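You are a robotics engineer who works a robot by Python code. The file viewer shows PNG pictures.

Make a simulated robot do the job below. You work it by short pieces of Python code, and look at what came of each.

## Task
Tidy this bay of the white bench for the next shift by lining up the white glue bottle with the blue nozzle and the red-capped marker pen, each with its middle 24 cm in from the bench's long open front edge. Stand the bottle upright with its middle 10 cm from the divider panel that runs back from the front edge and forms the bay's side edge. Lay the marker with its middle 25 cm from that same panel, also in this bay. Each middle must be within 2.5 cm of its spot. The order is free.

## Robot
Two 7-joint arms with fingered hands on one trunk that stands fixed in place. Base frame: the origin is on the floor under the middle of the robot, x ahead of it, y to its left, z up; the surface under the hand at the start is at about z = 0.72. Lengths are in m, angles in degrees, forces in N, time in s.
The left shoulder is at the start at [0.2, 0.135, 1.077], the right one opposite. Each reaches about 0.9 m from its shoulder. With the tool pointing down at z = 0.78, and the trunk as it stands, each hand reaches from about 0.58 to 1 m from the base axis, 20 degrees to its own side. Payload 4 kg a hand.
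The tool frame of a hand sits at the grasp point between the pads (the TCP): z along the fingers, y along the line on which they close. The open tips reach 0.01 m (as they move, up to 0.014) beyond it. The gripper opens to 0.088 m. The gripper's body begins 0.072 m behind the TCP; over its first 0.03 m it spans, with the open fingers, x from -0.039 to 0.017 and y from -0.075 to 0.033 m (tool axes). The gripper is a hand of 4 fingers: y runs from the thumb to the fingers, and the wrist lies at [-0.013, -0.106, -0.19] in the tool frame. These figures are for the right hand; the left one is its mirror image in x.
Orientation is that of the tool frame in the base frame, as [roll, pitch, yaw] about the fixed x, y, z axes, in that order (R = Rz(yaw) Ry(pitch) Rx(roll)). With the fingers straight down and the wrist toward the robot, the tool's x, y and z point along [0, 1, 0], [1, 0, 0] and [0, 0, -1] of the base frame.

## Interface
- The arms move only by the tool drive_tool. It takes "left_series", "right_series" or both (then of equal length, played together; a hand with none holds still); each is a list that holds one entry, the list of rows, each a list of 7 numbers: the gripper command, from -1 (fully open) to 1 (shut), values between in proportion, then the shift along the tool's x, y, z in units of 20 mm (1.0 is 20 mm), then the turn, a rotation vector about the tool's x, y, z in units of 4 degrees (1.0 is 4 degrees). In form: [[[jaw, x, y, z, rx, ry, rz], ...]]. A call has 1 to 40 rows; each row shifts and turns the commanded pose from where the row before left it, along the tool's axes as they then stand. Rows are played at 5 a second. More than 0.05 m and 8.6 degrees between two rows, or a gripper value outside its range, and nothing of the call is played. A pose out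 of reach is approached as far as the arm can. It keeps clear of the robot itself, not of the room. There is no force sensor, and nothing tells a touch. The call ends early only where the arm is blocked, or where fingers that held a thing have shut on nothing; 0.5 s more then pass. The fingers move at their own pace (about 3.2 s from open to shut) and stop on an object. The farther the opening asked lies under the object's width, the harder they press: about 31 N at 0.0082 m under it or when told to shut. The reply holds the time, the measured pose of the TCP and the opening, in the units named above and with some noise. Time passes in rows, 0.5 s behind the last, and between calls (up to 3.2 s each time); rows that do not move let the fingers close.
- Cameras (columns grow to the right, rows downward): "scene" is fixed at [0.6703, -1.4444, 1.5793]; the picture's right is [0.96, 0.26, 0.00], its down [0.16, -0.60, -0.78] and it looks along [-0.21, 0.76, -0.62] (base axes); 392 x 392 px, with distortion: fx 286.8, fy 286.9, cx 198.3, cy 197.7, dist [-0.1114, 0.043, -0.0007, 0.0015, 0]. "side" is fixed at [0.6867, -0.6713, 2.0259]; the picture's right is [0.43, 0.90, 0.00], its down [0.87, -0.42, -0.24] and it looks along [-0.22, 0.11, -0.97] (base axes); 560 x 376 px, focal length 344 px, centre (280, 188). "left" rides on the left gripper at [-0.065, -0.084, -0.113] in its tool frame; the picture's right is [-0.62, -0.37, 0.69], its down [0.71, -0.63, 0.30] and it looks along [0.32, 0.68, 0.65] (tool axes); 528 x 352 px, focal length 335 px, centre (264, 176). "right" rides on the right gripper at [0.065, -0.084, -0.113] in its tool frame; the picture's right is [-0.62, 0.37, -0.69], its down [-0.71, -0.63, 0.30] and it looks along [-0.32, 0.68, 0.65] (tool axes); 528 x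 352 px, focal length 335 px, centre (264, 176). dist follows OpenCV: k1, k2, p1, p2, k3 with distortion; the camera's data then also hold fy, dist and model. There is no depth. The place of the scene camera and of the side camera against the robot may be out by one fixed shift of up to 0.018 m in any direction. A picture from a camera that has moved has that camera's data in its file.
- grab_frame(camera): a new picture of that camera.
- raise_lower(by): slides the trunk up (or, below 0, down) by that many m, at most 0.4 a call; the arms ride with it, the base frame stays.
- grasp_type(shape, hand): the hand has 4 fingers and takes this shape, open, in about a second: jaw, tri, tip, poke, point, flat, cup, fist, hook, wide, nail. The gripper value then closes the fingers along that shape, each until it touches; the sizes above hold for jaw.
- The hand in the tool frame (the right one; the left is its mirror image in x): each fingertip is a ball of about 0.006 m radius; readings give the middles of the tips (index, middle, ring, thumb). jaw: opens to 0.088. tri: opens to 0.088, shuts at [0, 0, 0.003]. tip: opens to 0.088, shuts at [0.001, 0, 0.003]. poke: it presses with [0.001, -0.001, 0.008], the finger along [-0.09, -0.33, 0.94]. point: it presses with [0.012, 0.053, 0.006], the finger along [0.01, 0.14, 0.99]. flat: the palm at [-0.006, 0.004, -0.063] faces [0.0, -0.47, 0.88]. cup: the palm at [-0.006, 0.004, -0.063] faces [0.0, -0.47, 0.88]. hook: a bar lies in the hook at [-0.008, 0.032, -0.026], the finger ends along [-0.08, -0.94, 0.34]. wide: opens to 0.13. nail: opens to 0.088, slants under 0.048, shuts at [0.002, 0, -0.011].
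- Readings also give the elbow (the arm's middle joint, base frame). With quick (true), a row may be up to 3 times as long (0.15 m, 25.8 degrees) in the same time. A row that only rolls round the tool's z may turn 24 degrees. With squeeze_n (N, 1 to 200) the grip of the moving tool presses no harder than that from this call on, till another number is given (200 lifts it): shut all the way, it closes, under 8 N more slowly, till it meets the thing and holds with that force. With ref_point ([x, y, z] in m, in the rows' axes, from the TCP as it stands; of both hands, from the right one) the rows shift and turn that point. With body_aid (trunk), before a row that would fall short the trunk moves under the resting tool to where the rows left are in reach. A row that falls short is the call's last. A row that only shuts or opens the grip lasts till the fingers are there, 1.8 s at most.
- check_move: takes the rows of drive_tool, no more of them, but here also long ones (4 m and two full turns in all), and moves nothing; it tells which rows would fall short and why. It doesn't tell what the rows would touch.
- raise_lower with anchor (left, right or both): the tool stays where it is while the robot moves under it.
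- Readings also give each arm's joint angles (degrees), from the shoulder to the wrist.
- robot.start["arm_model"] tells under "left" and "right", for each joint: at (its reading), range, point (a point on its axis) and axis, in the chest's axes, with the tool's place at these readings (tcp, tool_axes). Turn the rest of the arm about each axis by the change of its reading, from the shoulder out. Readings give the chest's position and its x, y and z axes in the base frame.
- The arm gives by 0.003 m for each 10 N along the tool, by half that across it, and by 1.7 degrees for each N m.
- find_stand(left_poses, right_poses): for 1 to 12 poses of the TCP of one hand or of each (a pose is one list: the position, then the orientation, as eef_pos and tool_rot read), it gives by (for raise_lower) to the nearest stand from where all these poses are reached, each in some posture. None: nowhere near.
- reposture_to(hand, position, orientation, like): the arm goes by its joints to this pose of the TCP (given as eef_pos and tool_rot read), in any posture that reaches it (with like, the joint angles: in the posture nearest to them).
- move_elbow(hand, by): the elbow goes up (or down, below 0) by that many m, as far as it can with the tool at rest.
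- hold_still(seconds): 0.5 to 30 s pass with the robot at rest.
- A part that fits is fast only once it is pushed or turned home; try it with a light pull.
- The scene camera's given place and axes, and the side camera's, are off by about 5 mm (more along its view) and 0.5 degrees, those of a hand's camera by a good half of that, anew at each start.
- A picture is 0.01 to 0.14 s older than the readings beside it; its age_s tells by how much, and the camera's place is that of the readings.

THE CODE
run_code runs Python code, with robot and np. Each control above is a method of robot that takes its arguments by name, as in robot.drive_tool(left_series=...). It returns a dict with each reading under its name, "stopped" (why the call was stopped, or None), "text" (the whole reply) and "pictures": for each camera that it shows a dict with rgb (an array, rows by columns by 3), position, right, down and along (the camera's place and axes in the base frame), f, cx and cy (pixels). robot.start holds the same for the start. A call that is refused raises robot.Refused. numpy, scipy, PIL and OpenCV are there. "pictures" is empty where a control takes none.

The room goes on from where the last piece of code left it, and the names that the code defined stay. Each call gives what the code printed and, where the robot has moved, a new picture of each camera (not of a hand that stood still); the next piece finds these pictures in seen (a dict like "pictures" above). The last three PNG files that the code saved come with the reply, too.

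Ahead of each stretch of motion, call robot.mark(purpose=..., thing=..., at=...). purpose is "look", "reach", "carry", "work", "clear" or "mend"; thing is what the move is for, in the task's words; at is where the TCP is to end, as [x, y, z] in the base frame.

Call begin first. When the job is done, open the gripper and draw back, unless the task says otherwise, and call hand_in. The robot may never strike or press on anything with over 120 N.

Request:
begin()

```text
The code runs in /workdir/runs/start0.
t: 0.0
left_eef_pos: [0.5824, -0.0619, 1.0107]
left_tool_rot: [-180.0, 0.1, 90.0]
left_width: 0.0876
left_shape: jaw
left_fingertips: [[-0.0047, 0.0481, 0.0026], [0.0095, 0.0499, 0.0024], [0.0228, 0.0503, 0.0006], [-0.0001, -0.0499, 0.0015]]
left_joint angles: [-31.7, 10.3, 2.2, 130.4, -70.9, 21.2, 97.6]
left_elbow: [0.2854, 0.0823, 1.4231]
right_eef_pos: [0.4191, -0.5007, 0.9788]
right_tool_rot: [-179.8, 0.0, 89.9]
right_width: 0.0872
right_shape: jaw
right_fingertips: [[0.0046, 0.0488, 0.0018], [-0.0088, 0.0497, 0.0032], [-0.023, 0.0497, -0.0006], [-0.0011, -0.0496, 0.001]]
right_joint angles: [72.1, 21.6, -1.7, 120.4, 58.9, 43.2, -120.0]
right_elbow: [0.2494, -0.2964, 1.3982]
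trunk travel left (down, up): [-0.532, 0.238]
chest position: [0.202, -0.0011, 1.0771]
chest axes: [[1.0, -0.0004, -0.0011], [0.0004, 1.0, 0.0005], [0.0011, -0.0005, 1.0]]
at 0 s; pictures: scene, right, left, side
```

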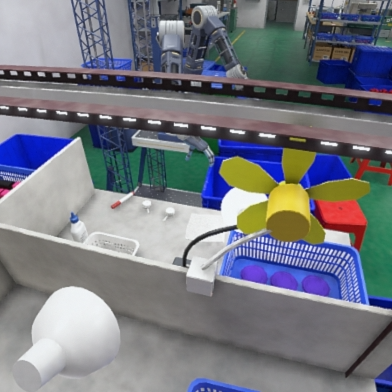

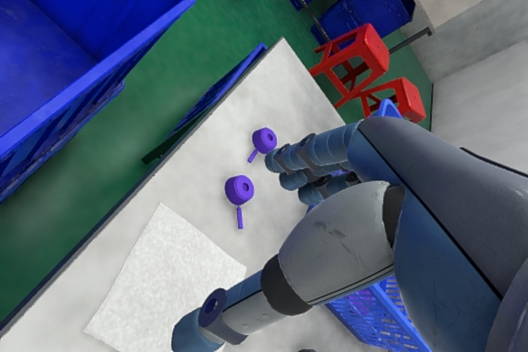

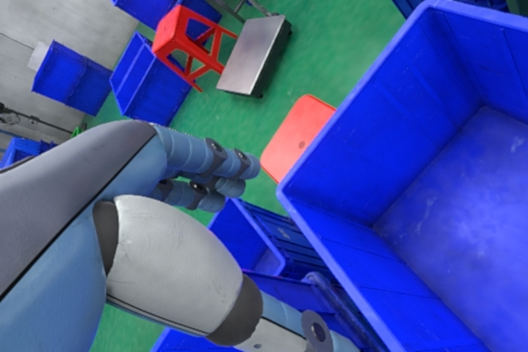

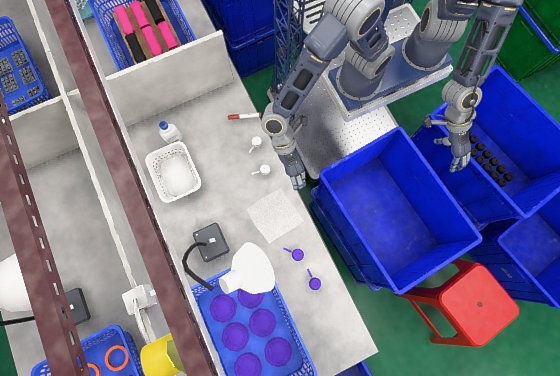

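```python
from PIL import Image
import cv2
S=robot.start
print(S.keys())
for k,v in S['pictures'].items():
    print(k,{a:(b if a!='rgb' else b.shape) for a,b in v.items()})
print(S['arm_model'])
def up(rgb,box,s,name):
    im=Image.fromarray(np.asarray(rgb).astype(np.uint8)).crop(box)
    im=im.resize((im.width*s,im.height*s),Image.BICUBIC); im.save(name)
P=S['pictures']
up(P['side']['rgb'],(80,0,400,376),3,'side.png')
up(P['scene']['rgb'],(0,100,260,320),4,'scene.png')
up(P['side']['rgb'],(130,70,310,220),6,'side2.png')
```

```text
dict_keys(['stopped', 'text', 't', 'left_eef_pos', 'left_tool_rot', 'left_width', 'left_shape', 'left_fingertips', 'left_joint angles', 'left_elbow', 'right_eef_pos', 'right_tool_rot', 'right_width', 'right_shape', 'right_fingertips', 'right_joint angles', 'right_elbow', 'trunk travel left (down, up)', 'chest position', 'chest axes', 'pictures', 'arm_model'])
scene {'position': array([ 0.6703, -1.4444,  1.5793]), 'right': array([0.9645, 0.2639, 0.    ]), 'down': array([ 0.1637, -0.5983, -0.7843]), 'along': array([-0.207 ,  0.7565, -0.6203]), 'f': 286.8, 'cx': 198.3, 'cy': 197.7, 'fy': 286.9, 'dist': array([-0.1114,  0.043 , -0.0007,  0.0015,  0.    ]), 'model': 'radial', 'age_s': 0.088, 'rgb': (392, 392, 3)}
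right {'position': array([ 0.3363, -0.4359,  1.0913]), 'right': array([ 0.3687, -0.6205,  0.692 ]), 'down': array([-0.6307, -0.7139, -0.304 ]), 'along': array([ 0.6828, -0.3245, -0.6546]), 'f': 334.6, 'cx': 264.0, 'cy': 176.0, 'age_s': 0.021, 'rgb': (352, 528, 3)}
left {'position': array([ 0.499 , -0.1277,  1.1254]), 'right': array([-0.3697, -0.6188, -0.6932]), 'down': array([-0.6297,  0.7154, -0.3028]), 'along': array([ 0.6832,  0.3245, -0.654 ]), 'f': 334.6, 'cx': 264.0, 'cy': 176.0, 'age_s': 0.03, 'rgb': (352, 528, 3)}
side {'position': array([ 0.6867, -0.6713,  2.0259]), 'right': array([0.435 , 0.9005, 0.    ]), 'down': array([ 0.8736, -0.422 , -0.2423]), 'along': array([-0.2182,  0.1054, -0.9702]), 'f': 343.6, 'cx': 280.0, 'cy': 188.0, 'age_s': 0.064, 'rgb': (376, 560, 3)}
{'left': {'at': [-31.74, 10.29, 2.21, 130.4, -70.9, 21.15, 97.63], 'range': [[-124.0, 124.0], [-84.0, 118.0], [-147.0, 147.0], [2.0, 147.0], [-164.0, 164.0], [-115.0, 115.0], [-172.0, 172.0]], 'point': [[-0.001, 0.1354, -0.1496], [-0.0012, 0.1355, 0.0004], [0.0151, 0.1254, 0.1068], [0.0833, 0.0815, 0.3486], [0.1607, 0.029, 0.293], [0.2746, -0.0489, 0.125], [0.3167, -0.0489, 0.0692]], 'axis': [[-0.0011, 0.0005, 1.0], [0.526, 0.8505, 0.0002], [-0.1508, 0.0935, -0.9841], [0.5578, 0.8299, -0.0066], [-0.5238, 0.3582, 0.7729], [0.7909, -0.1326, 0.5974], [-0.6027, 0.0006, 0.798]], 'slides': [False, False, False, False, False, False, False], 'tcp': [0.3807, -0.0616, -0.0646], 'tool_axes': [[0.0003, 1.0, -0.0006], [1.0, -0.0003, 0.0011], [0.0011, -0.0006, -1.0]]}, 'right': {'at': [72.05, 21.63, -1.67, 120.42, 58.91, 43.16, -120.01], 'range': [[-124.0, 124.0], [-84.0, 118.0], [-147.0, 147.0], [2.0, 147.0], [-164.0, 164.0], [-115.0, 115.0], [-172.0, 172.0]], 'point': [[-0.001, -0.1346, -0.1494], [-0.0012, -0.1345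, 0.0006], [0.011, -0.1724, 0.1011], [0.0489, -0.2938, 0.3221], [0.0744, -0.3823, 0.2643], [0.1105, -0.5112, 0.093], [0.1527, -0.5112, 0.0372]], 'axis': [[0.0011, -0.0005, -1.0], [0.9513, 0.3081, 0.0009], [0.1126, -0.3503, 0.9299], [0.9593, 0.2822, -0.0098], [0.1664, -0.5928, -0.788], [0.6908, -0.5002, 0.5221], [0.6027, -0.0006, -0.798]], 'slides': [False, False, False, False, False, False, False], 'tcp': [0.2167, -0.4987, -0.0967], 'tool_axes': [[0.0005, 1.0, -0.0004], [1.0, -0.0005, 0.0011], [0.0011, -0.0004, -1.0]]}}
at 0 s; pictures: side.png, scene.png, side2.png
```

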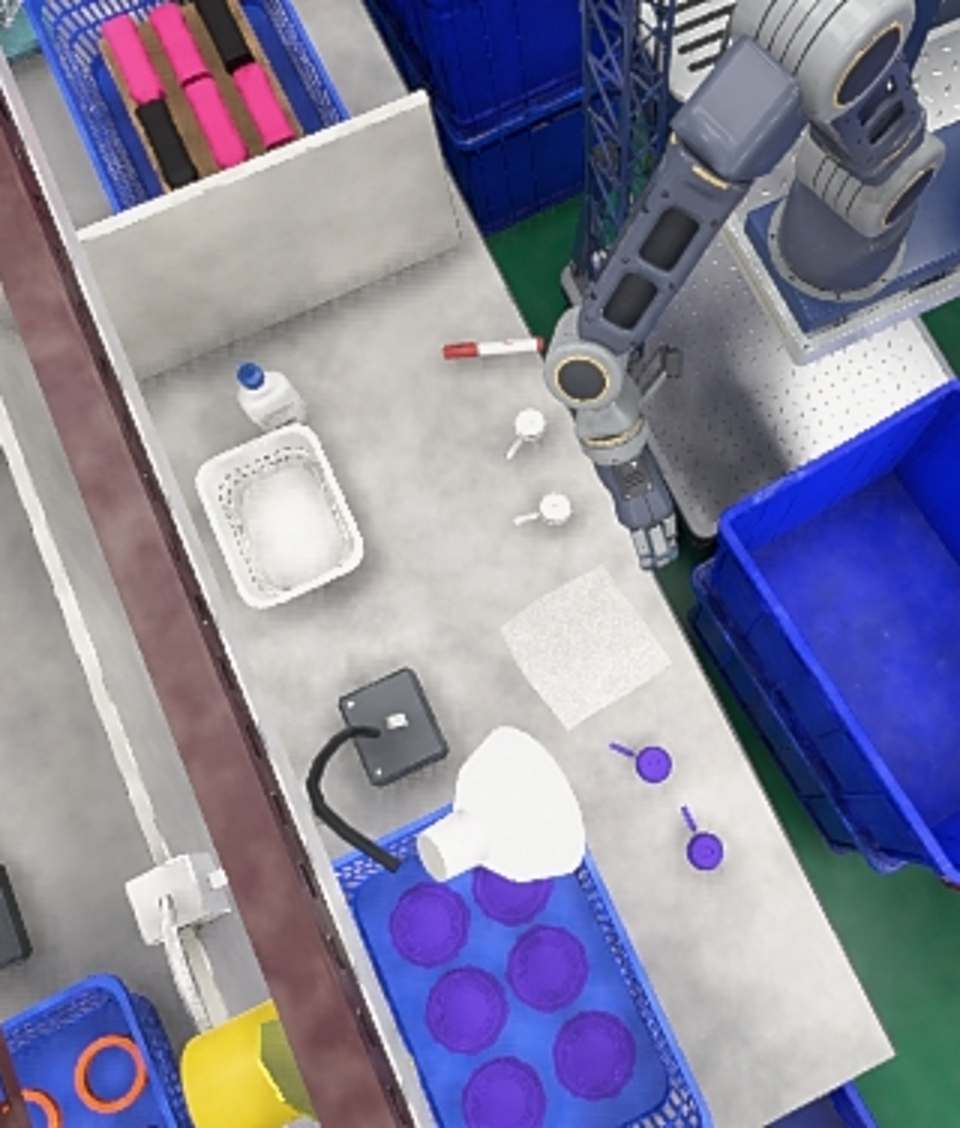

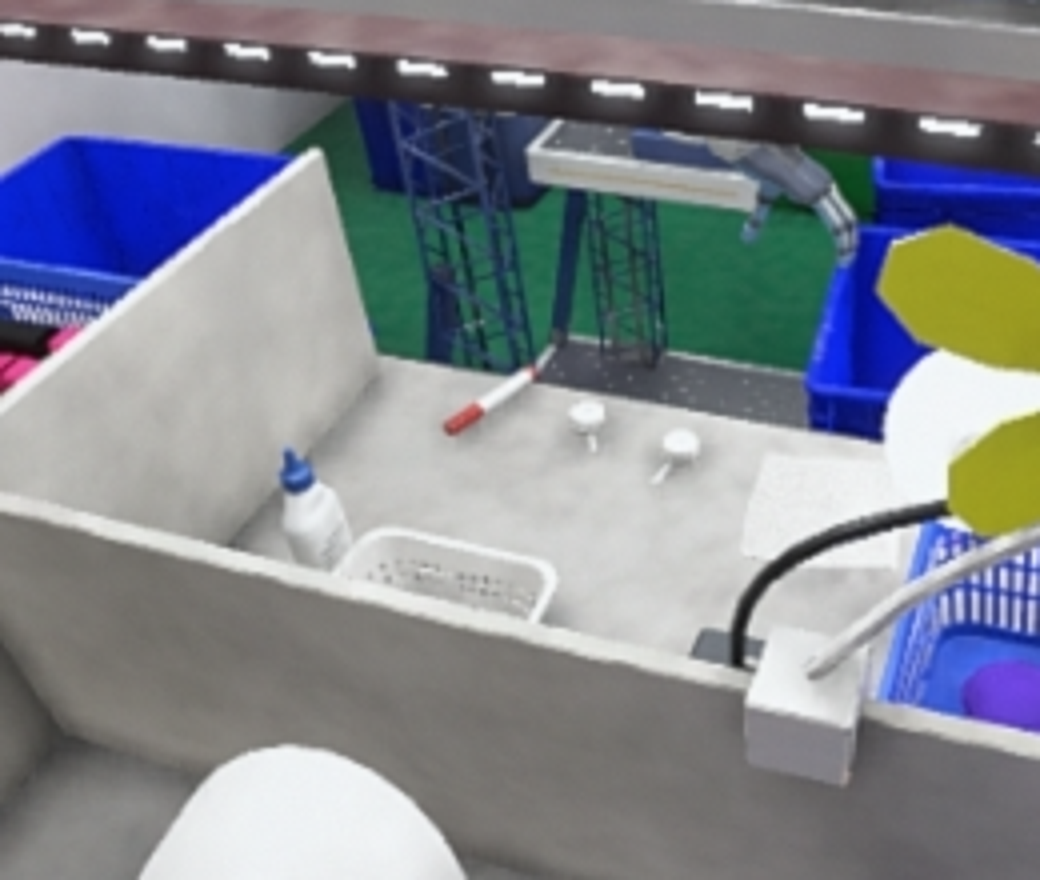

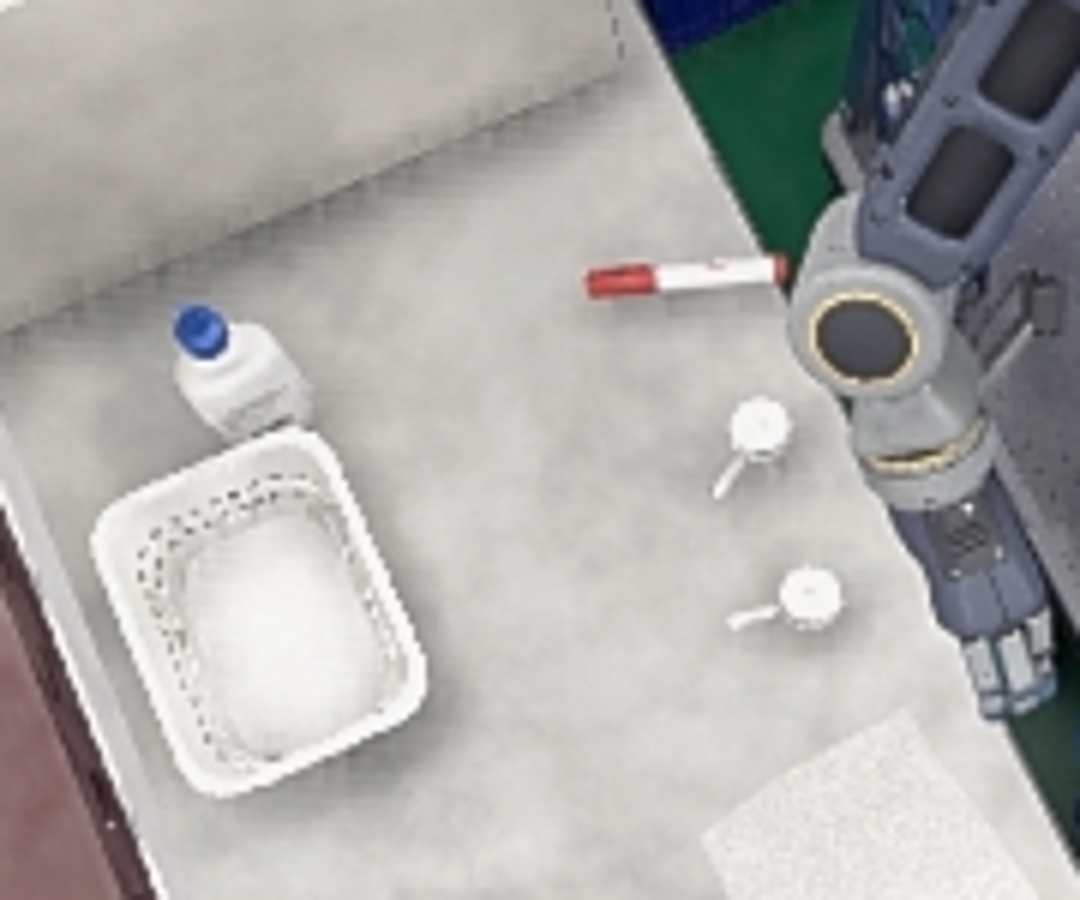

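```python
from scipy.spatial.transform import Rotation as Rot
def ray(c,u,v):
    if 'dist' in c:
        K=np.array([[c['f'],0,c['cx']],[0,c['fy'],c['cy']],[0,0,1]])
        x,y=cv2.undistortPoints(np.array([[[u,v]]],float),K,np.array(c['dist']))[0,0]
    else:
        x,y=(u-c['cx'])/c['f'],(v-c['cy'])/c['f']
    d=c['right']*x+c['down']*y+c['along']
    return np.array(c['position']),d/np.linalg.norm(d)
def onz(c,u,v,z):
    o,d=ray(c,u,v); return o+d*(z-o[2])/d[2]
def proj(c,p):
    q=np.array(p)-c['position']; X=np.array([q@c['right'],q@c['down'],q@c['along']])
    if 'dist' in c:
        K=np.array([[c['f'],0,c['cx']],[0,c['fy'],c['cy']],[0,0,1]])
        return cv2.projectPoints(X[None],np.zeros(3),np.zeros(3),K,np.array(c['dist']))[0][0,0]
    return np.array([c['cx']+c['f']*X[0]/X[2],c['cy']+c['f']*X[1]/X[2]])
def tri(*obs):
    A=np.zeros((3,3));b=np.zeros(3);R=[]
    for c,u,v in obs:
        o,d=ray(c,u,v);M=np.eye(3)-np.outer(d,d);A+=M;b+=M@o;R.append((o,M))
    p=np.linalg.solve(A,b)
    return p.round(4),[round(float(np.linalg.norm(M@(p-o))),4) for o,M in R]
def avg(cam,n=6):
    L=[robot.grab_frame(camera=cam)['pictures'][cam] for i in range(n)]
    c=dict(L[-1]); c['rgb']=np.mean([l['rgb'].astype(float) for l in L],0); return c
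A={k:avg(k) for k in ['side','scene','right']}
from PIL import ImageDraw
def grid(c,box,s,name,step=10,pts=None,gain=None):
    rgb=np.asarray(c['rgb']).astype(float)
    if gain: rgb=(rgb-gain[0])/(gain[1]-gain[0])*255
    im=Image.fromarray(np.clip(rgb,0,255).astype(np.uint8)).crop(box)
    im=im.resize((im.width*s,im.height*s),Image.BICUBIC); d=ImageDraw.Draw(im)
    for u in range((box[0]//step+1)*step,box[2],step):
        x=(u-box[0]+.5)*s; d.line([(x,0),(x,8)],fill=(255,0,0)); d.text((x+2,8),str(u),fill=(255,0,0))
        for v in range((box[1]//step+1)*step,box[3],step):
            y=(v-box[1]+.5)*s; d.ellipse([x-1,y-1,x+1,y+1],fill=(255,0,255))
    for v in range((box[1]//step+1)*step,box[3],step):
        y=(v-box[1]+.5)*s; d.line([(0,y),(8,y)],fill=(255,0,0)); d.text((10,y-4),str(v),fill=(255,0,0))
    if pts is not None:
        for p in pts:
            u,v=proj(c,p); x=(u-box[0]+.5)*s;y=(v-box[1]+.5)*s; d.ellipse([x-3,y-3,x+3,y+3],outline=(0,255,0))
    im.save(name)
grid(A['side'],(100,20,280,170),6,'a.png')
grid(A['scene'],(0,125,190,275),6,'b.png')
grid(A['right'],(0,0,528,352),2,'c.png',step=40)
```

```text
at 0 s; pictures: a.png, b.png, c.png
```

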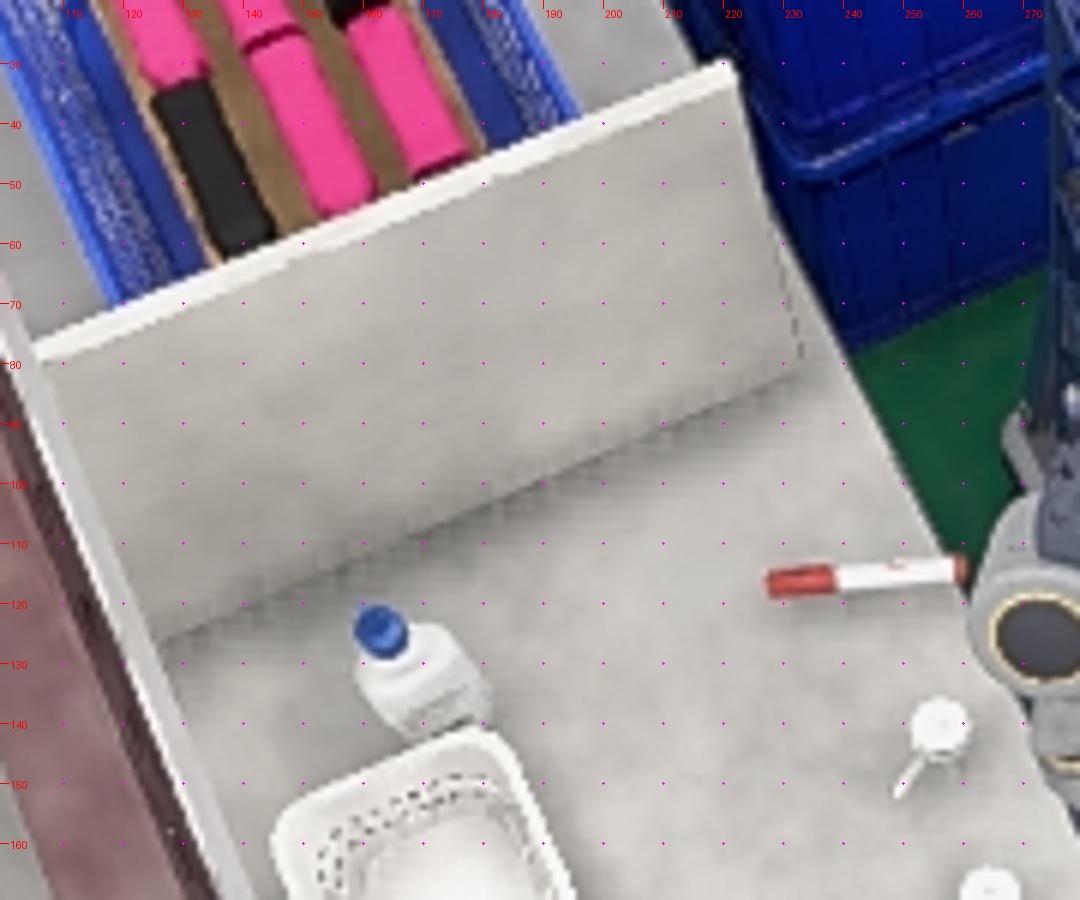

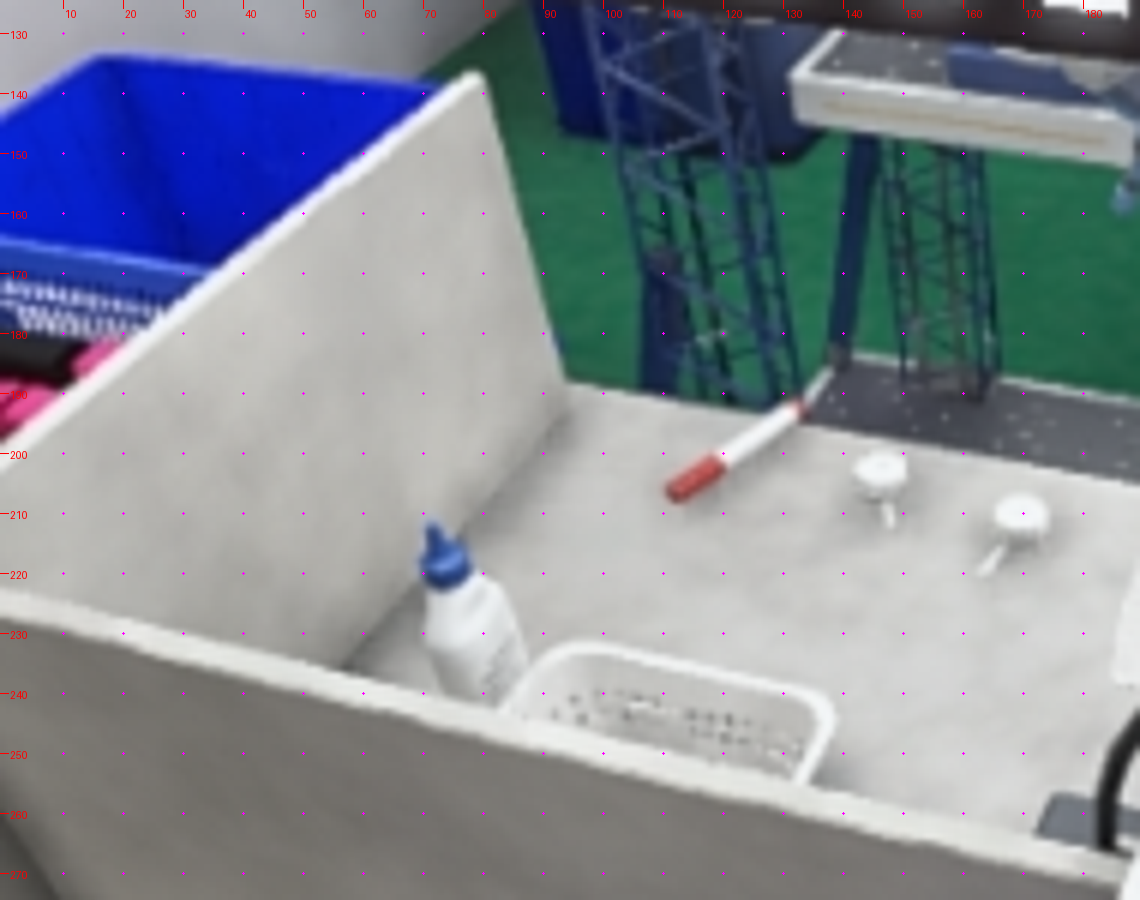

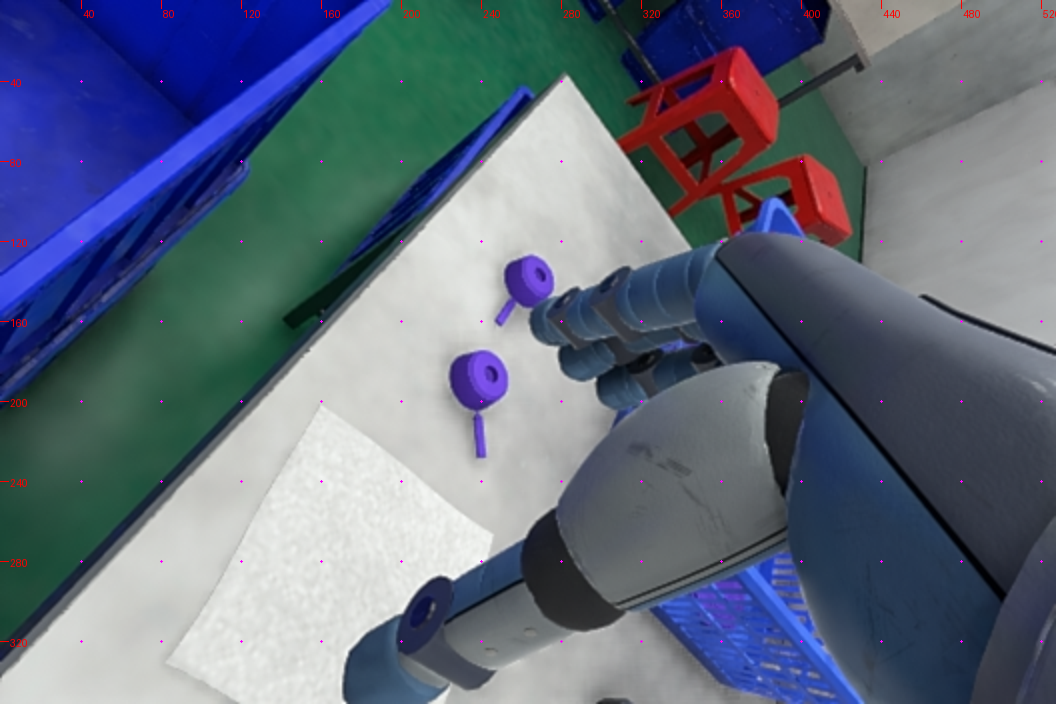

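```python
sd,sc,rc=A['side'],A['scene'],A['right']
print('div top front',tri((sd,222,33),(sc,80.3,137)))
print('div bot front',tri((sd,233.7,81.5),(sc,94.5,193)))
print('marker cap end',tri((sd,227.5,116.5),(sc,111.5,206.7)))
print('marker cap/white',tri((sd,238.6,115.7),(sc,119.2,201.5)))
print('marker tail',tri((sd,260.3,114),(sc,133.5,192.2)))
print('nozzle tip',tri((sd,161.5,123),(sc,71.5,211.7)))
print('cap',tri((sd,163.2,125),(sc,73.7,218.3)))
print('white1',tri((sd,256.2,140.2),(sc,146.3,202.2)))
print('white2',tri((sd,264.5,168.5),(sc,169.6,209.5)))
print('white1 tail',tri((sd,248.8,152),(sc,148.2,212)))
for z in (0.71,0.72,0.73):
    print(z,'edge',[onz(sd,u,v,z).round(3) for u,v in [(241,79),(256.5,111),(378,351)]],'div',[onz(sd,u,v,z).round(3) for u,v in [(233,81.5),(180,103.5),(127,126)]])
    print('  right edge',[onz(rc,u,v,z).round(3) for u,v in [(282.5,36.5),(155,173),(0,337)]], 'paper',[onz(rc,u,v,z).round(3) for u,v in [(160,202),(82.5,330.5),(246,267)]])
grid(sd,(230,170,400,376),5,'a.png')
grid(sd,(0,0,560,376),2,'b.png',step=40)
grid(sc,(0,0,392,392),3,'c.png',step=20)
```

```text
div top front (array([-0.1107, -0.5065,  1.0322]), [0.0049, 0.0049])
div bot front (array([-0.115 , -0.5058,  0.7263]), [0.0059, 0.0059])
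marker cap end (array([ 0.0316, -0.5947,  0.7435]), [0.0044, 0.0044])
marker cap/white (array([ 0.0491, -0.5527,  0.7451]), [0.0041, 0.0041])
marker tail (array([ 0.0822, -0.47  ,  0.7458]), [0.0029, 0.0029])
nozzle tip (array([ 0.0317, -0.826 ,  0.906 ]), [0.0078, 0.0078])
cap (array([ 0.0272, -0.8263,  0.8743]), [0.0044, 0.0044])
white1 (array([ 0.1798, -0.5339,  0.7544]), [0.0045, 0.0045])
white2 (array([ 0.3001, -0.554 ,  0.7549]), [0.0046, 0.0046])
white1 tail (array([ 0.2069, -0.5797,  0.7401]), [0.0044, 0.0044])
0.71 edge [array([-0.116, -0.469,  0.71 ]), array([ 0.049, -0.472,  0.71 ]), array([ 1.075, -0.475,  0.71 ])] div [array([-0.12 , -0.505,  0.71 ]), array([-0.122, -0.748,  0.71 ]), array([-0.122, -0.983,  0.71 ])]
  right edge [array([ 1.089, -0.484,  0.71 ]), array([ 0.583, -0.486,  0.71 ]), array([ 0.361, -0.486,  0.71 ])] paper [array([ 0.558, -0.516,  0.71 ]), array([ 0.399, -0.539,  0.71 ]), array([ 0.578, -0.675,  0.71 ])]
0.72 edge [array([-0.11 , -0.471,  0.72 ]), array([ 0.054, -0.474,  0.72 ]), array([ 1.072, -0.476,  0.72 ])] div [array([-0.113, -0.506,  0.72 ]), array([-0.116, -0.747,  0.72 ]), array([-0.116, -0.981,  0.72 ])]
  right edge [array([ 1.069, -0.482,  0.72 ]), array([ 0.577, -0.485,  0.72 ]), array([ 0.361, -0.485,  0.72 ])] paper [array([ 0.552, -0.514,  0.72 ]), array([ 0.397, -0.537,  0.72 ]), array([ 0.572, -0.669,  0.72 ])]
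0.73 edge [array([-0.103, -0.472,  0.73 ]), array([ 0.059, -0.476,  0.73 ]), array([ 1.069, -0.478,  0.73 ])] div [array([-0.107, -0.508,  0.73 ]), array([-0.11 , -0.747,  0.73 ]), array([-0.11 , -0.978,  0.73 ])]
  right edge [array([ 1.049, -0.481,  0.73 ]), array([ 0.57 , -0.484,  0.73 ]), array([ 0.36 , -0.484,  0.73 ])] paper [array([ 0.546, -0.512,  0.73 ]), array([ 0.395, -0.534,  0.73 ]), array([ 0.566, -0.662,  0.73 ])]
at 0 s; pictures: a.png, b.png, c.png
```

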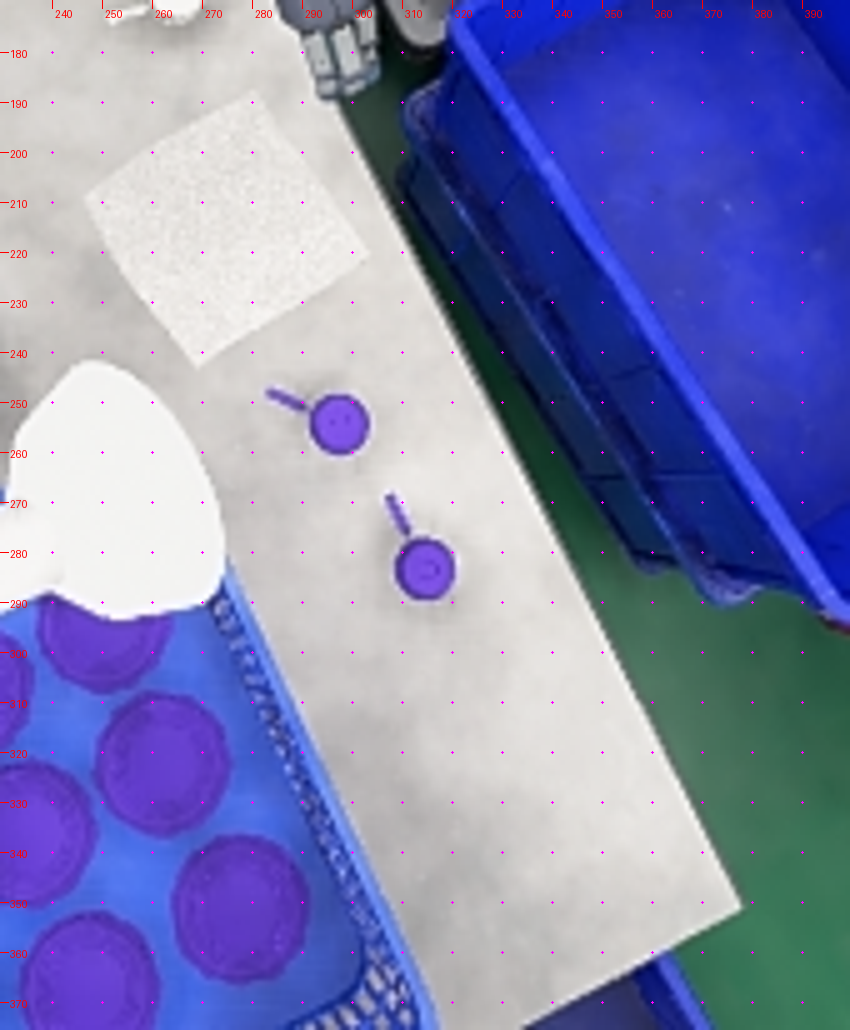

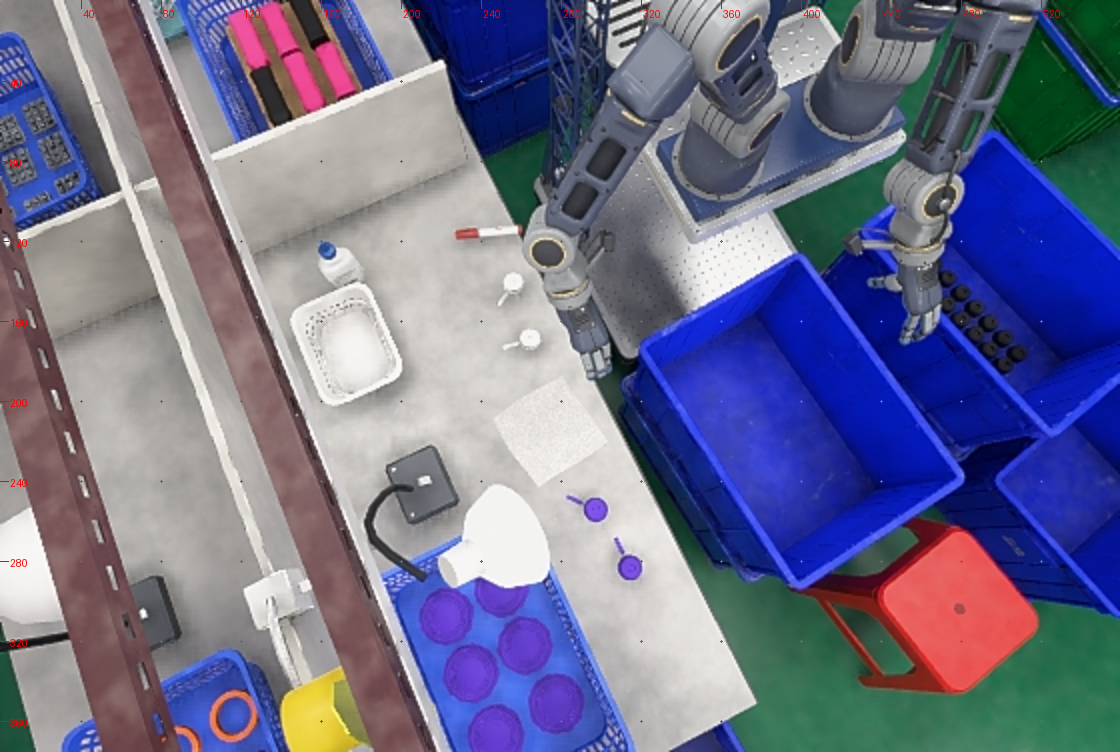

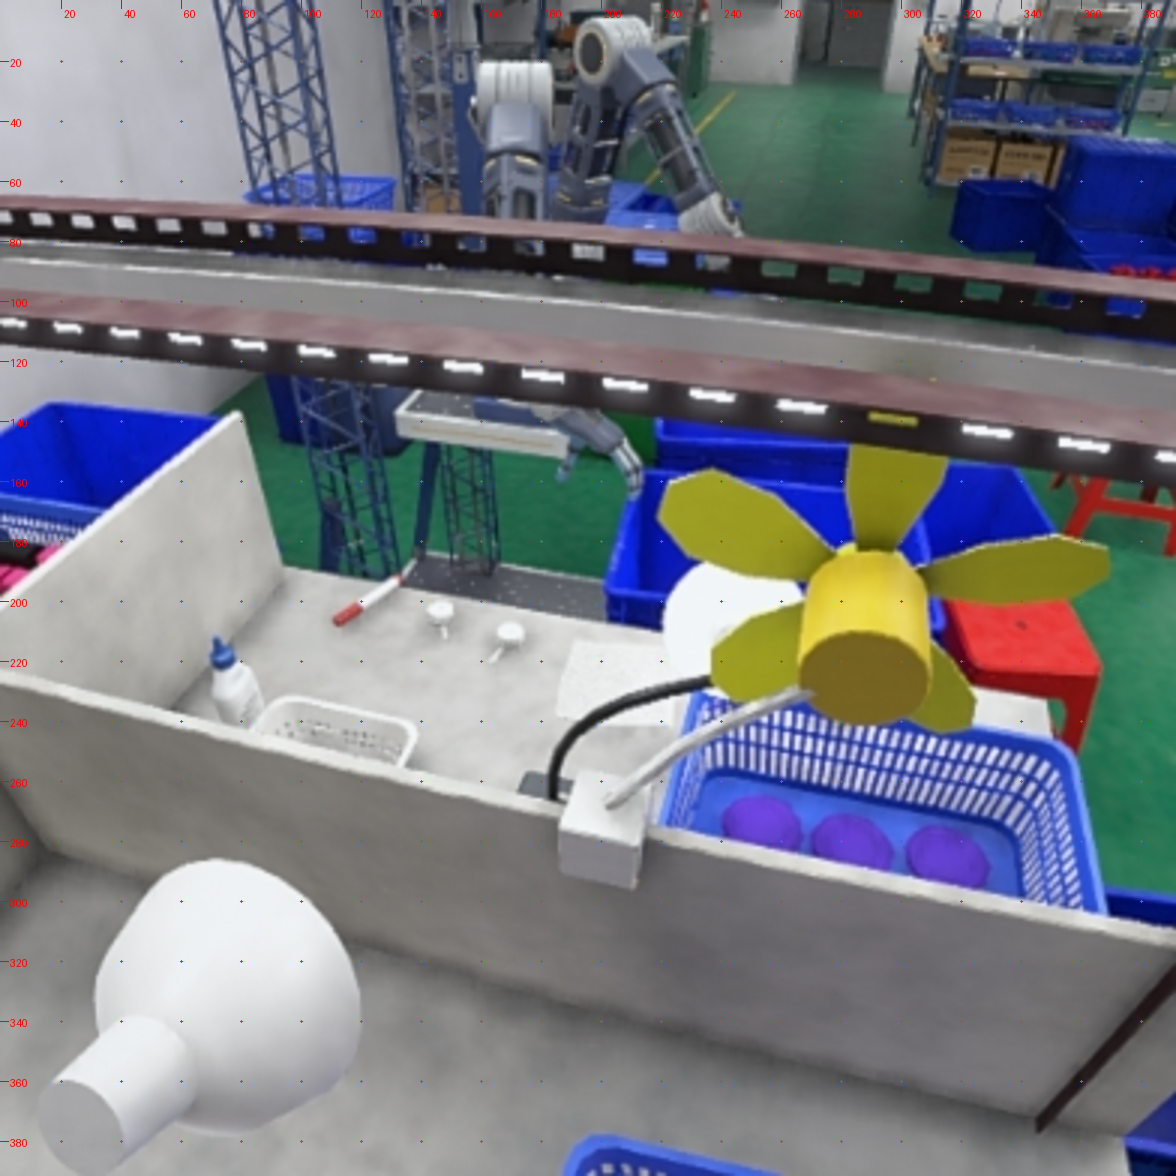

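```python
def plane(c,p1,p2):
    o,d1=ray(c,*p1);_,d2=ray(c,*p2);n=np.cross(d1,d2);n/=np.linalg.norm(n);return n,n@o
def line2(pl1,pl2,xs=(-0.1,0.3,0.7)):
    return [np.linalg.solve(np.array([pl1[0],pl2[0],[1,0,0]]),np.array([pl1[1],pl2[1],x])).round(3) for x in xs]
print('rail near',line2(plane(sd,(56,0),(206,376)),plane(sc,(0,70),(390,97))))
print('rail far',line2(plane(sd,(10,165),(66,376)),plane(sc,(0,102),(390,144))))
print('back panel top',line2(plane(sd,(104,79),(190,290)),plane(sc,(0,225),(390,311))))
print('lamp',tri((sd,252,268),(sc,245,208)))
print('basket',tri((sd,181,142),(sc,95,232)),tri((sd,200,186),(sc,137,242)))
grid(sd,(255,120,335,200),12,'a.png',step=5,pts=[(0.4679,-0.4961,0.977),(0.4688,-0.5095,0.9756),(0.4688,-0.5237,0.9794),(0.3695,-0.5018,0.978)])
grid(sc,(170,125,250,255),8,'b.png',step=5,pts=[(0.4679,-0.4961,0.977),(0.4688,-0.5095,0.9756),(0.4688,-0.5237,0.9794),(0.3695,-0.5018,0.978)])
def Rm(e): return Rot.from_euler('xyz',e,degrees=True).as_matrix()
lt=[np.array(S['left_eef_pos'])+Rm(S['left_tool_rot'])@np.array(t) for t in S['left_fingertips']]
grid(sd,(410,105,490,185),12,'c.png',step=5,pts=lt)
```

```text
rail near [array([-0.1  , -0.857,  1.406]), array([ 0.3  , -0.854,  1.408]), array([ 0.7  , -0.851,  1.409])]
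rail far [array([-0.1  , -1.037,  1.398]), array([ 0.3  , -1.047,  1.403]), array([ 0.7  , -1.057,  1.408])]
back panel top [array([-0.1  , -0.951,  0.896]), array([ 0.3  , -0.95 ,  0.897]), array([ 0.7  , -0.948,  0.897])]
lamp (array([ 0.6333, -0.7382,  0.9905]), [0.0027, 0.0027])
basket (array([ 0.0791, -0.8002,  0.7933]), [0.0021, 0.0021]) (array([ 0.2658, -0.8026,  0.7927]), [0.0075, 0.0075])
at 0 s; pictures: a.png, b.png, c.png
```

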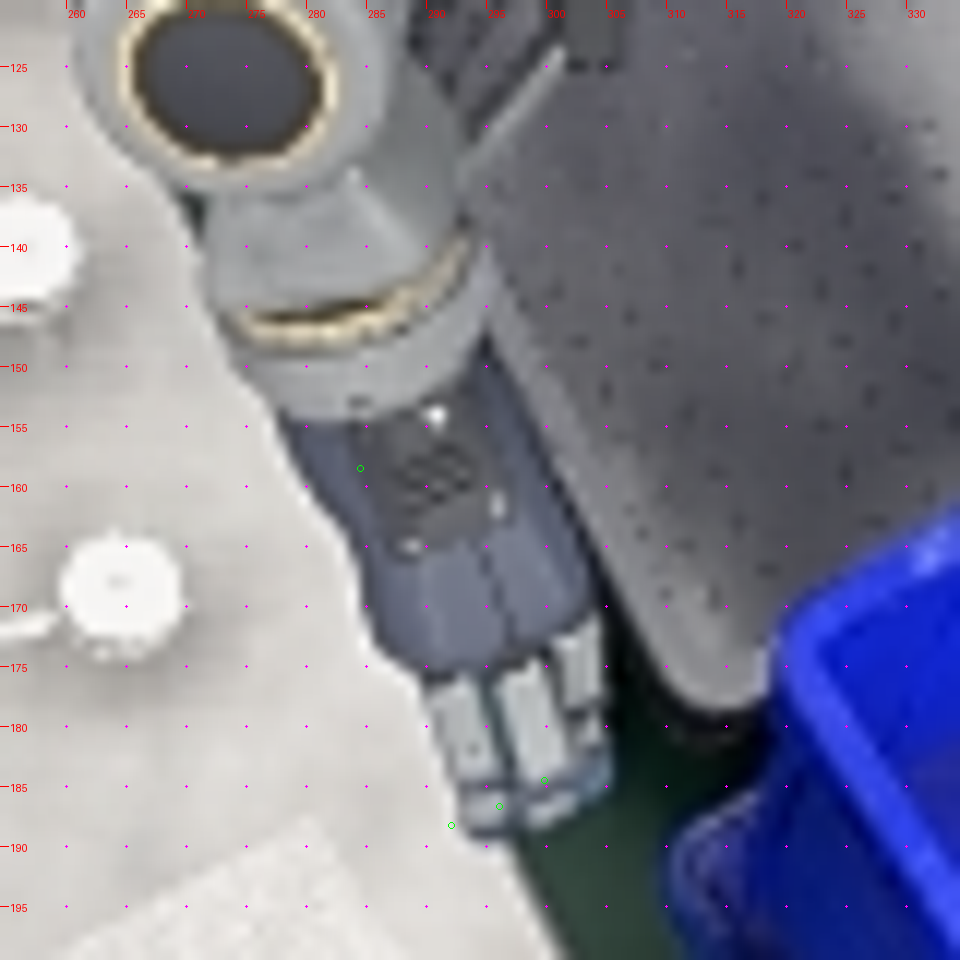

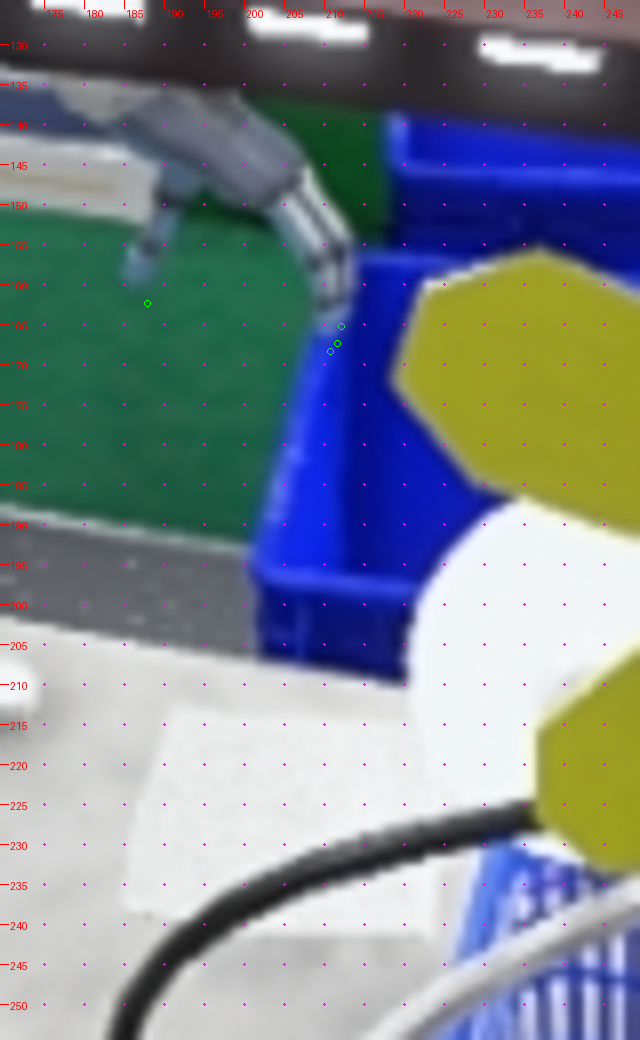

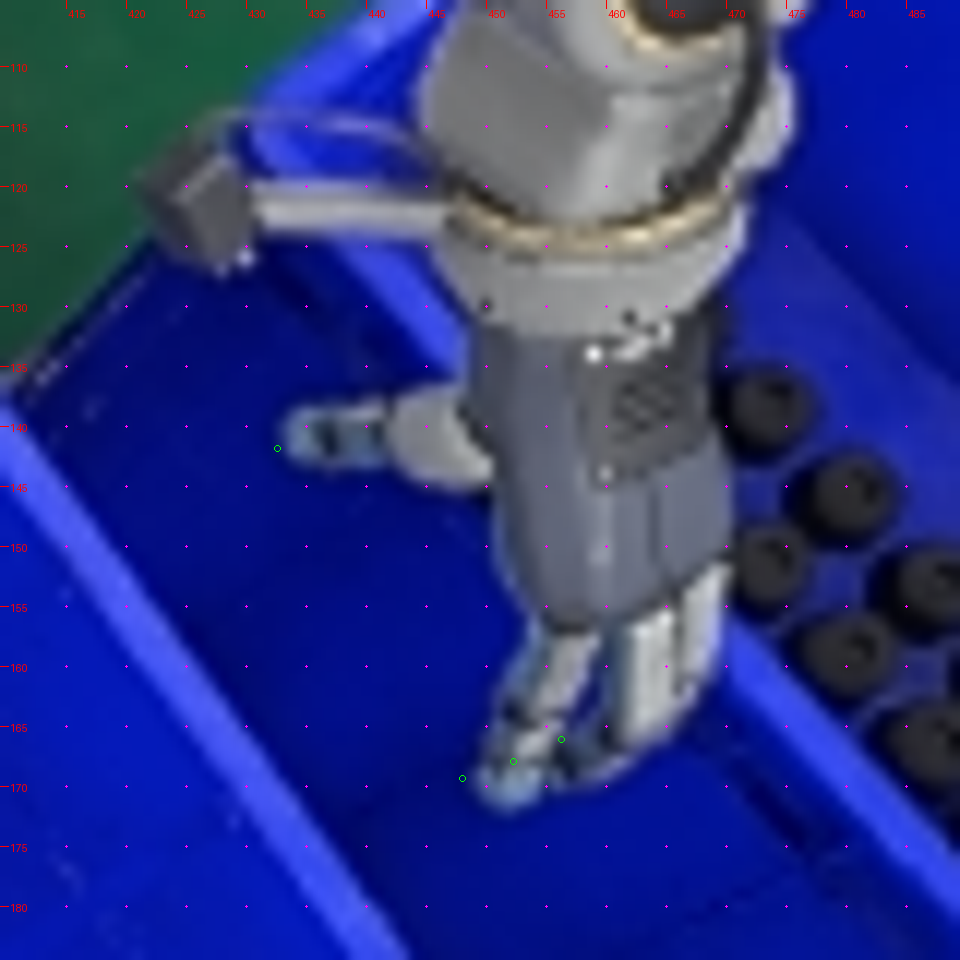

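```python
from scipy.optimize import least_squares
def corr(c,dp,dr):
    c=dict(c);R=Rot.from_rotvec(dr).as_matrix()
    c['position']=c['position']+dp
    for k in('right','down','along'): c[k]=R@c[k]
    return c
views={'sd':(sd,None),'sc':(sc,None),'r0':(rc,Rm(S['right_tool_rot']))}
def camof(name,x):
    c,R=views[name]
    if name=='sd': return corr(c,x[0:3]+x[3:6],x[6:9])
    if name=='sc': return corr(c,x[0:3]+x[9:12],x[12:15])
    return corr(c,R@x[15:18],R@x[18:21])
rt=[np.array(S['right_eef_pos'])+Rm(S['right_tool_rot'])@np.array(t) for t in S['right_fingertips']]
known=[('sc',rt[3],(186.5,158.3),1),('sd',lt[3],(435.3,140.7),1),('sd',lt[0],(451,169),1),('sc',rt[2],(209.8,164.8),1.5)]
# name: (height over the bench or None, {view:(u,v)})
LM={'p1':(0.001,{'sd':(280,187.5),'r0':(82.5,330.5),'sc':(190.5,212.5)}),
'p2':(0.001,{'sd':(303.5,220.5),'r0':(160,202)}),
'p3':(0.001,{'sd':(269,243),'r0':(246,267)}),
'p4':(0.001,{'sd':(246.3,209),'sc':(184.5,238)}),
'corner':(0,{'sd':(378,351),'r0':(282.5,36.5)}),
'pt1':(None,{'sd':(283,247.8),'r0':(240.5,228)}),
'pt2':(None,{'sd':(307.3,268.5),'r0':(249,161)}),
'divtop':(None,{'sd':(222,33),'sc':(80.3,137)}),
'divbot':(0,{'sd':(233.7,81.5),'sc':(94.5,193)}),
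'mcap':(None,{'sd':(227.5,116.5),'sc':(111.5,206.7)}),
'mmid':(None,{'sd':(238.6,115.7),'sc':(119.2,201.5)}),
'mtail':(None,{'sd':(260.3,114),'sc':(133.5,192.2)}),
'nozzle':(None,{'sd':(160.5,122),'sc':(71.5,211.7)}),
'cap':(None,{'sd':(163.2,125),'sc':(73.7,218.3)}),
'w1':(None,{'sd':(256.2,140.2),'sc':(146.3,202.2)}),
'w2':(None,{'sd':(264.5,168.2),'sc':(169.6,209.5)}),
'w1t':(None,{'sd':(248.8,152),'sc':(148.2,212)}),
}
def BA():
    names=list(LM)
    x0=np.concatenate([np.zeros(21),[0.72]]+[tri(*[(views[v][0],*uv) for v,uv in LM[n][1].items()])[0] for n in names])
    sig=np.array([.009]*3+[.004,.004,.007]+[.006]*3+[.005]*3+[.006]*3+[.0025]*3+[.004]*3)
    def f(x):
        C={v:camof(v,x) for v in views}
        r=list(x[:21]/sig)+[(x[21]-.72)/.006]
        for v,p,uv,s in known: r+=list((proj(C[v],p)-uv)/s)
        for i,n in enumerate(names):
            p=x[22+3*i:25+3*i];h,o=LM[n]
            if h is not None: r.append((p[2]-x[21]-h)/.001)
            for v,uv in o.items(): r+=list((proj(C[v],p)-uv)/(0.7 if v[0]=='s' else 1.5))
        return np.array(r)
    s=least_squares(f,x0,loss='soft_l1',x_scale=0.01);x=s.x
    print('cost',s.cost,'z',x[21].round(4),'cam',x[:21].round(4))
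    L={n:x[22+3*i:25+3*i] for i,n in enumerate(names)}
    C={v:camof(v,x) for v in views}
    for n in L: print(n,L[n].round(4),{v:(proj(C[v],L[n])-uv).round(1).tolist() for v,uv in LM[n][1].items()})
    return x,L,C
X,L,C=BA();zt=X[21]
print('edge',[onz(C['sd'],u,v,zt).round(3) for u,v in [(241,79),(256.5,111),(378,351)]],[onz(C['r0'],u,v,zt).round(3) for u,v in [(155,173),(0,337)]])
print('div',[onz(C['sd'],u,v,zt).round(3) for u,v in [(233,81.5),(180,103.5),(127,126)]])
print('basket rim',[onz(C['sd'],u,v,0.782).round(3) for u,v in [(180,140.5),(147,154),(186,146),(201,183)]])
p1=plane(C['sd'],(288,0),(283,80));p2=plane(C['sc'],(85,0),(120,190))
print('tower',[np.linalg.solve(np.array([p1[0],p2[0],[0,0,1]]),[p1[1],p2[1],z]).round(3) for z in (.5,1,1.4)])
grid(sd,(148,112,196,152),20,'a.png',step=5,gain=(120,255))
grid(sc,(58,205,106,250),20,'b.png',step=5,gain=(120,255))
```

```text
cost 4.211306225439762 z 0.7215 cam [ 0.0021 -0.0036 -0.0082 -0.0012 -0.0001  0.0005 -0.0013  0.0005  0.0031
  0.0027 -0.001  -0.0024 -0.0021 -0.001  -0.0024  0.0008 -0.0019 -0.0003
  0.      0.0008 -0.0001]
p1 [ 0.3943 -0.535   0.7227] {'sd': [0.3, 0.1], 'r0': [-0.3, 0.6], 'sc': [0.5, 0.5]}
p2 [ 0.5487 -0.5118  0.7226] {'sd': [-0.1, 0.1], 'r0': [-0.2, -0.1]}
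p3 [ 0.5684 -0.6656  0.7225] {'sd': [-0.1, 0.0], 'r0': [-0.1, -0.1]}
p4 [ 0.4129 -0.6887  0.7225] {'sd': [-0.1, -0.3], 'sc': [0.3, 0.2]}
corner [ 1.0687 -0.4817  0.7214] {'sd': [-0.0, -0.1], 'r0': [0.8, -0.3]}
pt1 [ 0.6072 -0.626   0.7251] {'sd': [-0.0, -0.0], 'r0': [-0.0, -0.0]}
pt2 [ 0.713  -0.5786  0.7253] {'sd': [-0.1, 0.0], 'r0': [-0.1, -0.2]}
divtop [-0.1069 -0.5122  1.022 ] {'sd': [0.0, 0.0], 'sc': [-0.1, -0.0]}
divbot [-0.1076 -0.514   0.7214] {'sd': [-0.4, 0.0], 'sc': [0.3, -0.5]}
mcap [ 0.0352 -0.6007  0.7328] {'sd': [0.1, 0.1], 'sc': [-0.1, -0.0]}
mmid [ 0.0525 -0.5586  0.7342] {'sd': [0.1, 0.1], 'sc': [-0.2, -0.1]}
mtail [ 0.085  -0.4759  0.7344] {'sd': [0.2, 0.3], 'sc': [-0.5, -0.2]}
nozzle [ 0.0338 -0.8326  0.897 ] {'sd': [-0.2, -0.3], 'sc': [0.4, 0.1]}
cap [ 0.0312 -0.8322  0.8643] {'sd': [-0.0, -0.0], 'sc': [0.0, 0.0]}
w1 [ 0.1831 -0.5395  0.7428] {'sd': [0.0, 0.1], 'sc': [-0.1, -0.0]}
w2 [ 0.3025 -0.5588  0.7423] {'sd': [0.1, 0.1], 'sc': [-0.1, -0.0]}
w1t [ 0.2102 -0.5854  0.7286] {'sd': [0.0, 0.0], 'sc': [-0.1, -0.0]}
edge [array([-0.104, -0.48 ,  0.722]), array([ 0.058, -0.483,  0.722]), array([ 1.069, -0.482,  0.722])] [array([ 0.574, -0.484,  0.722]), array([ 0.359, -0.484,  0.722])]
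div [array([-0.108, -0.515,  0.722]), array([-0.11 , -0.754,  0.722]), array([-0.11 , -0.986,  0.722])]
basket rim [array([ 0.073, -0.808,  0.782]), array([ 0.069, -0.942,  0.782]), array([ 0.104, -0.796,  0.782]), array([ 0.264, -0.8  ,  0.782])]
tower [array([-0.123, -0.274,  0.5  ]), array([-0.133, -0.253,  1.   ]), array([-0.142, -0.236,  1.4  ])]
at 0 s; pictures: a.png, b.png
```

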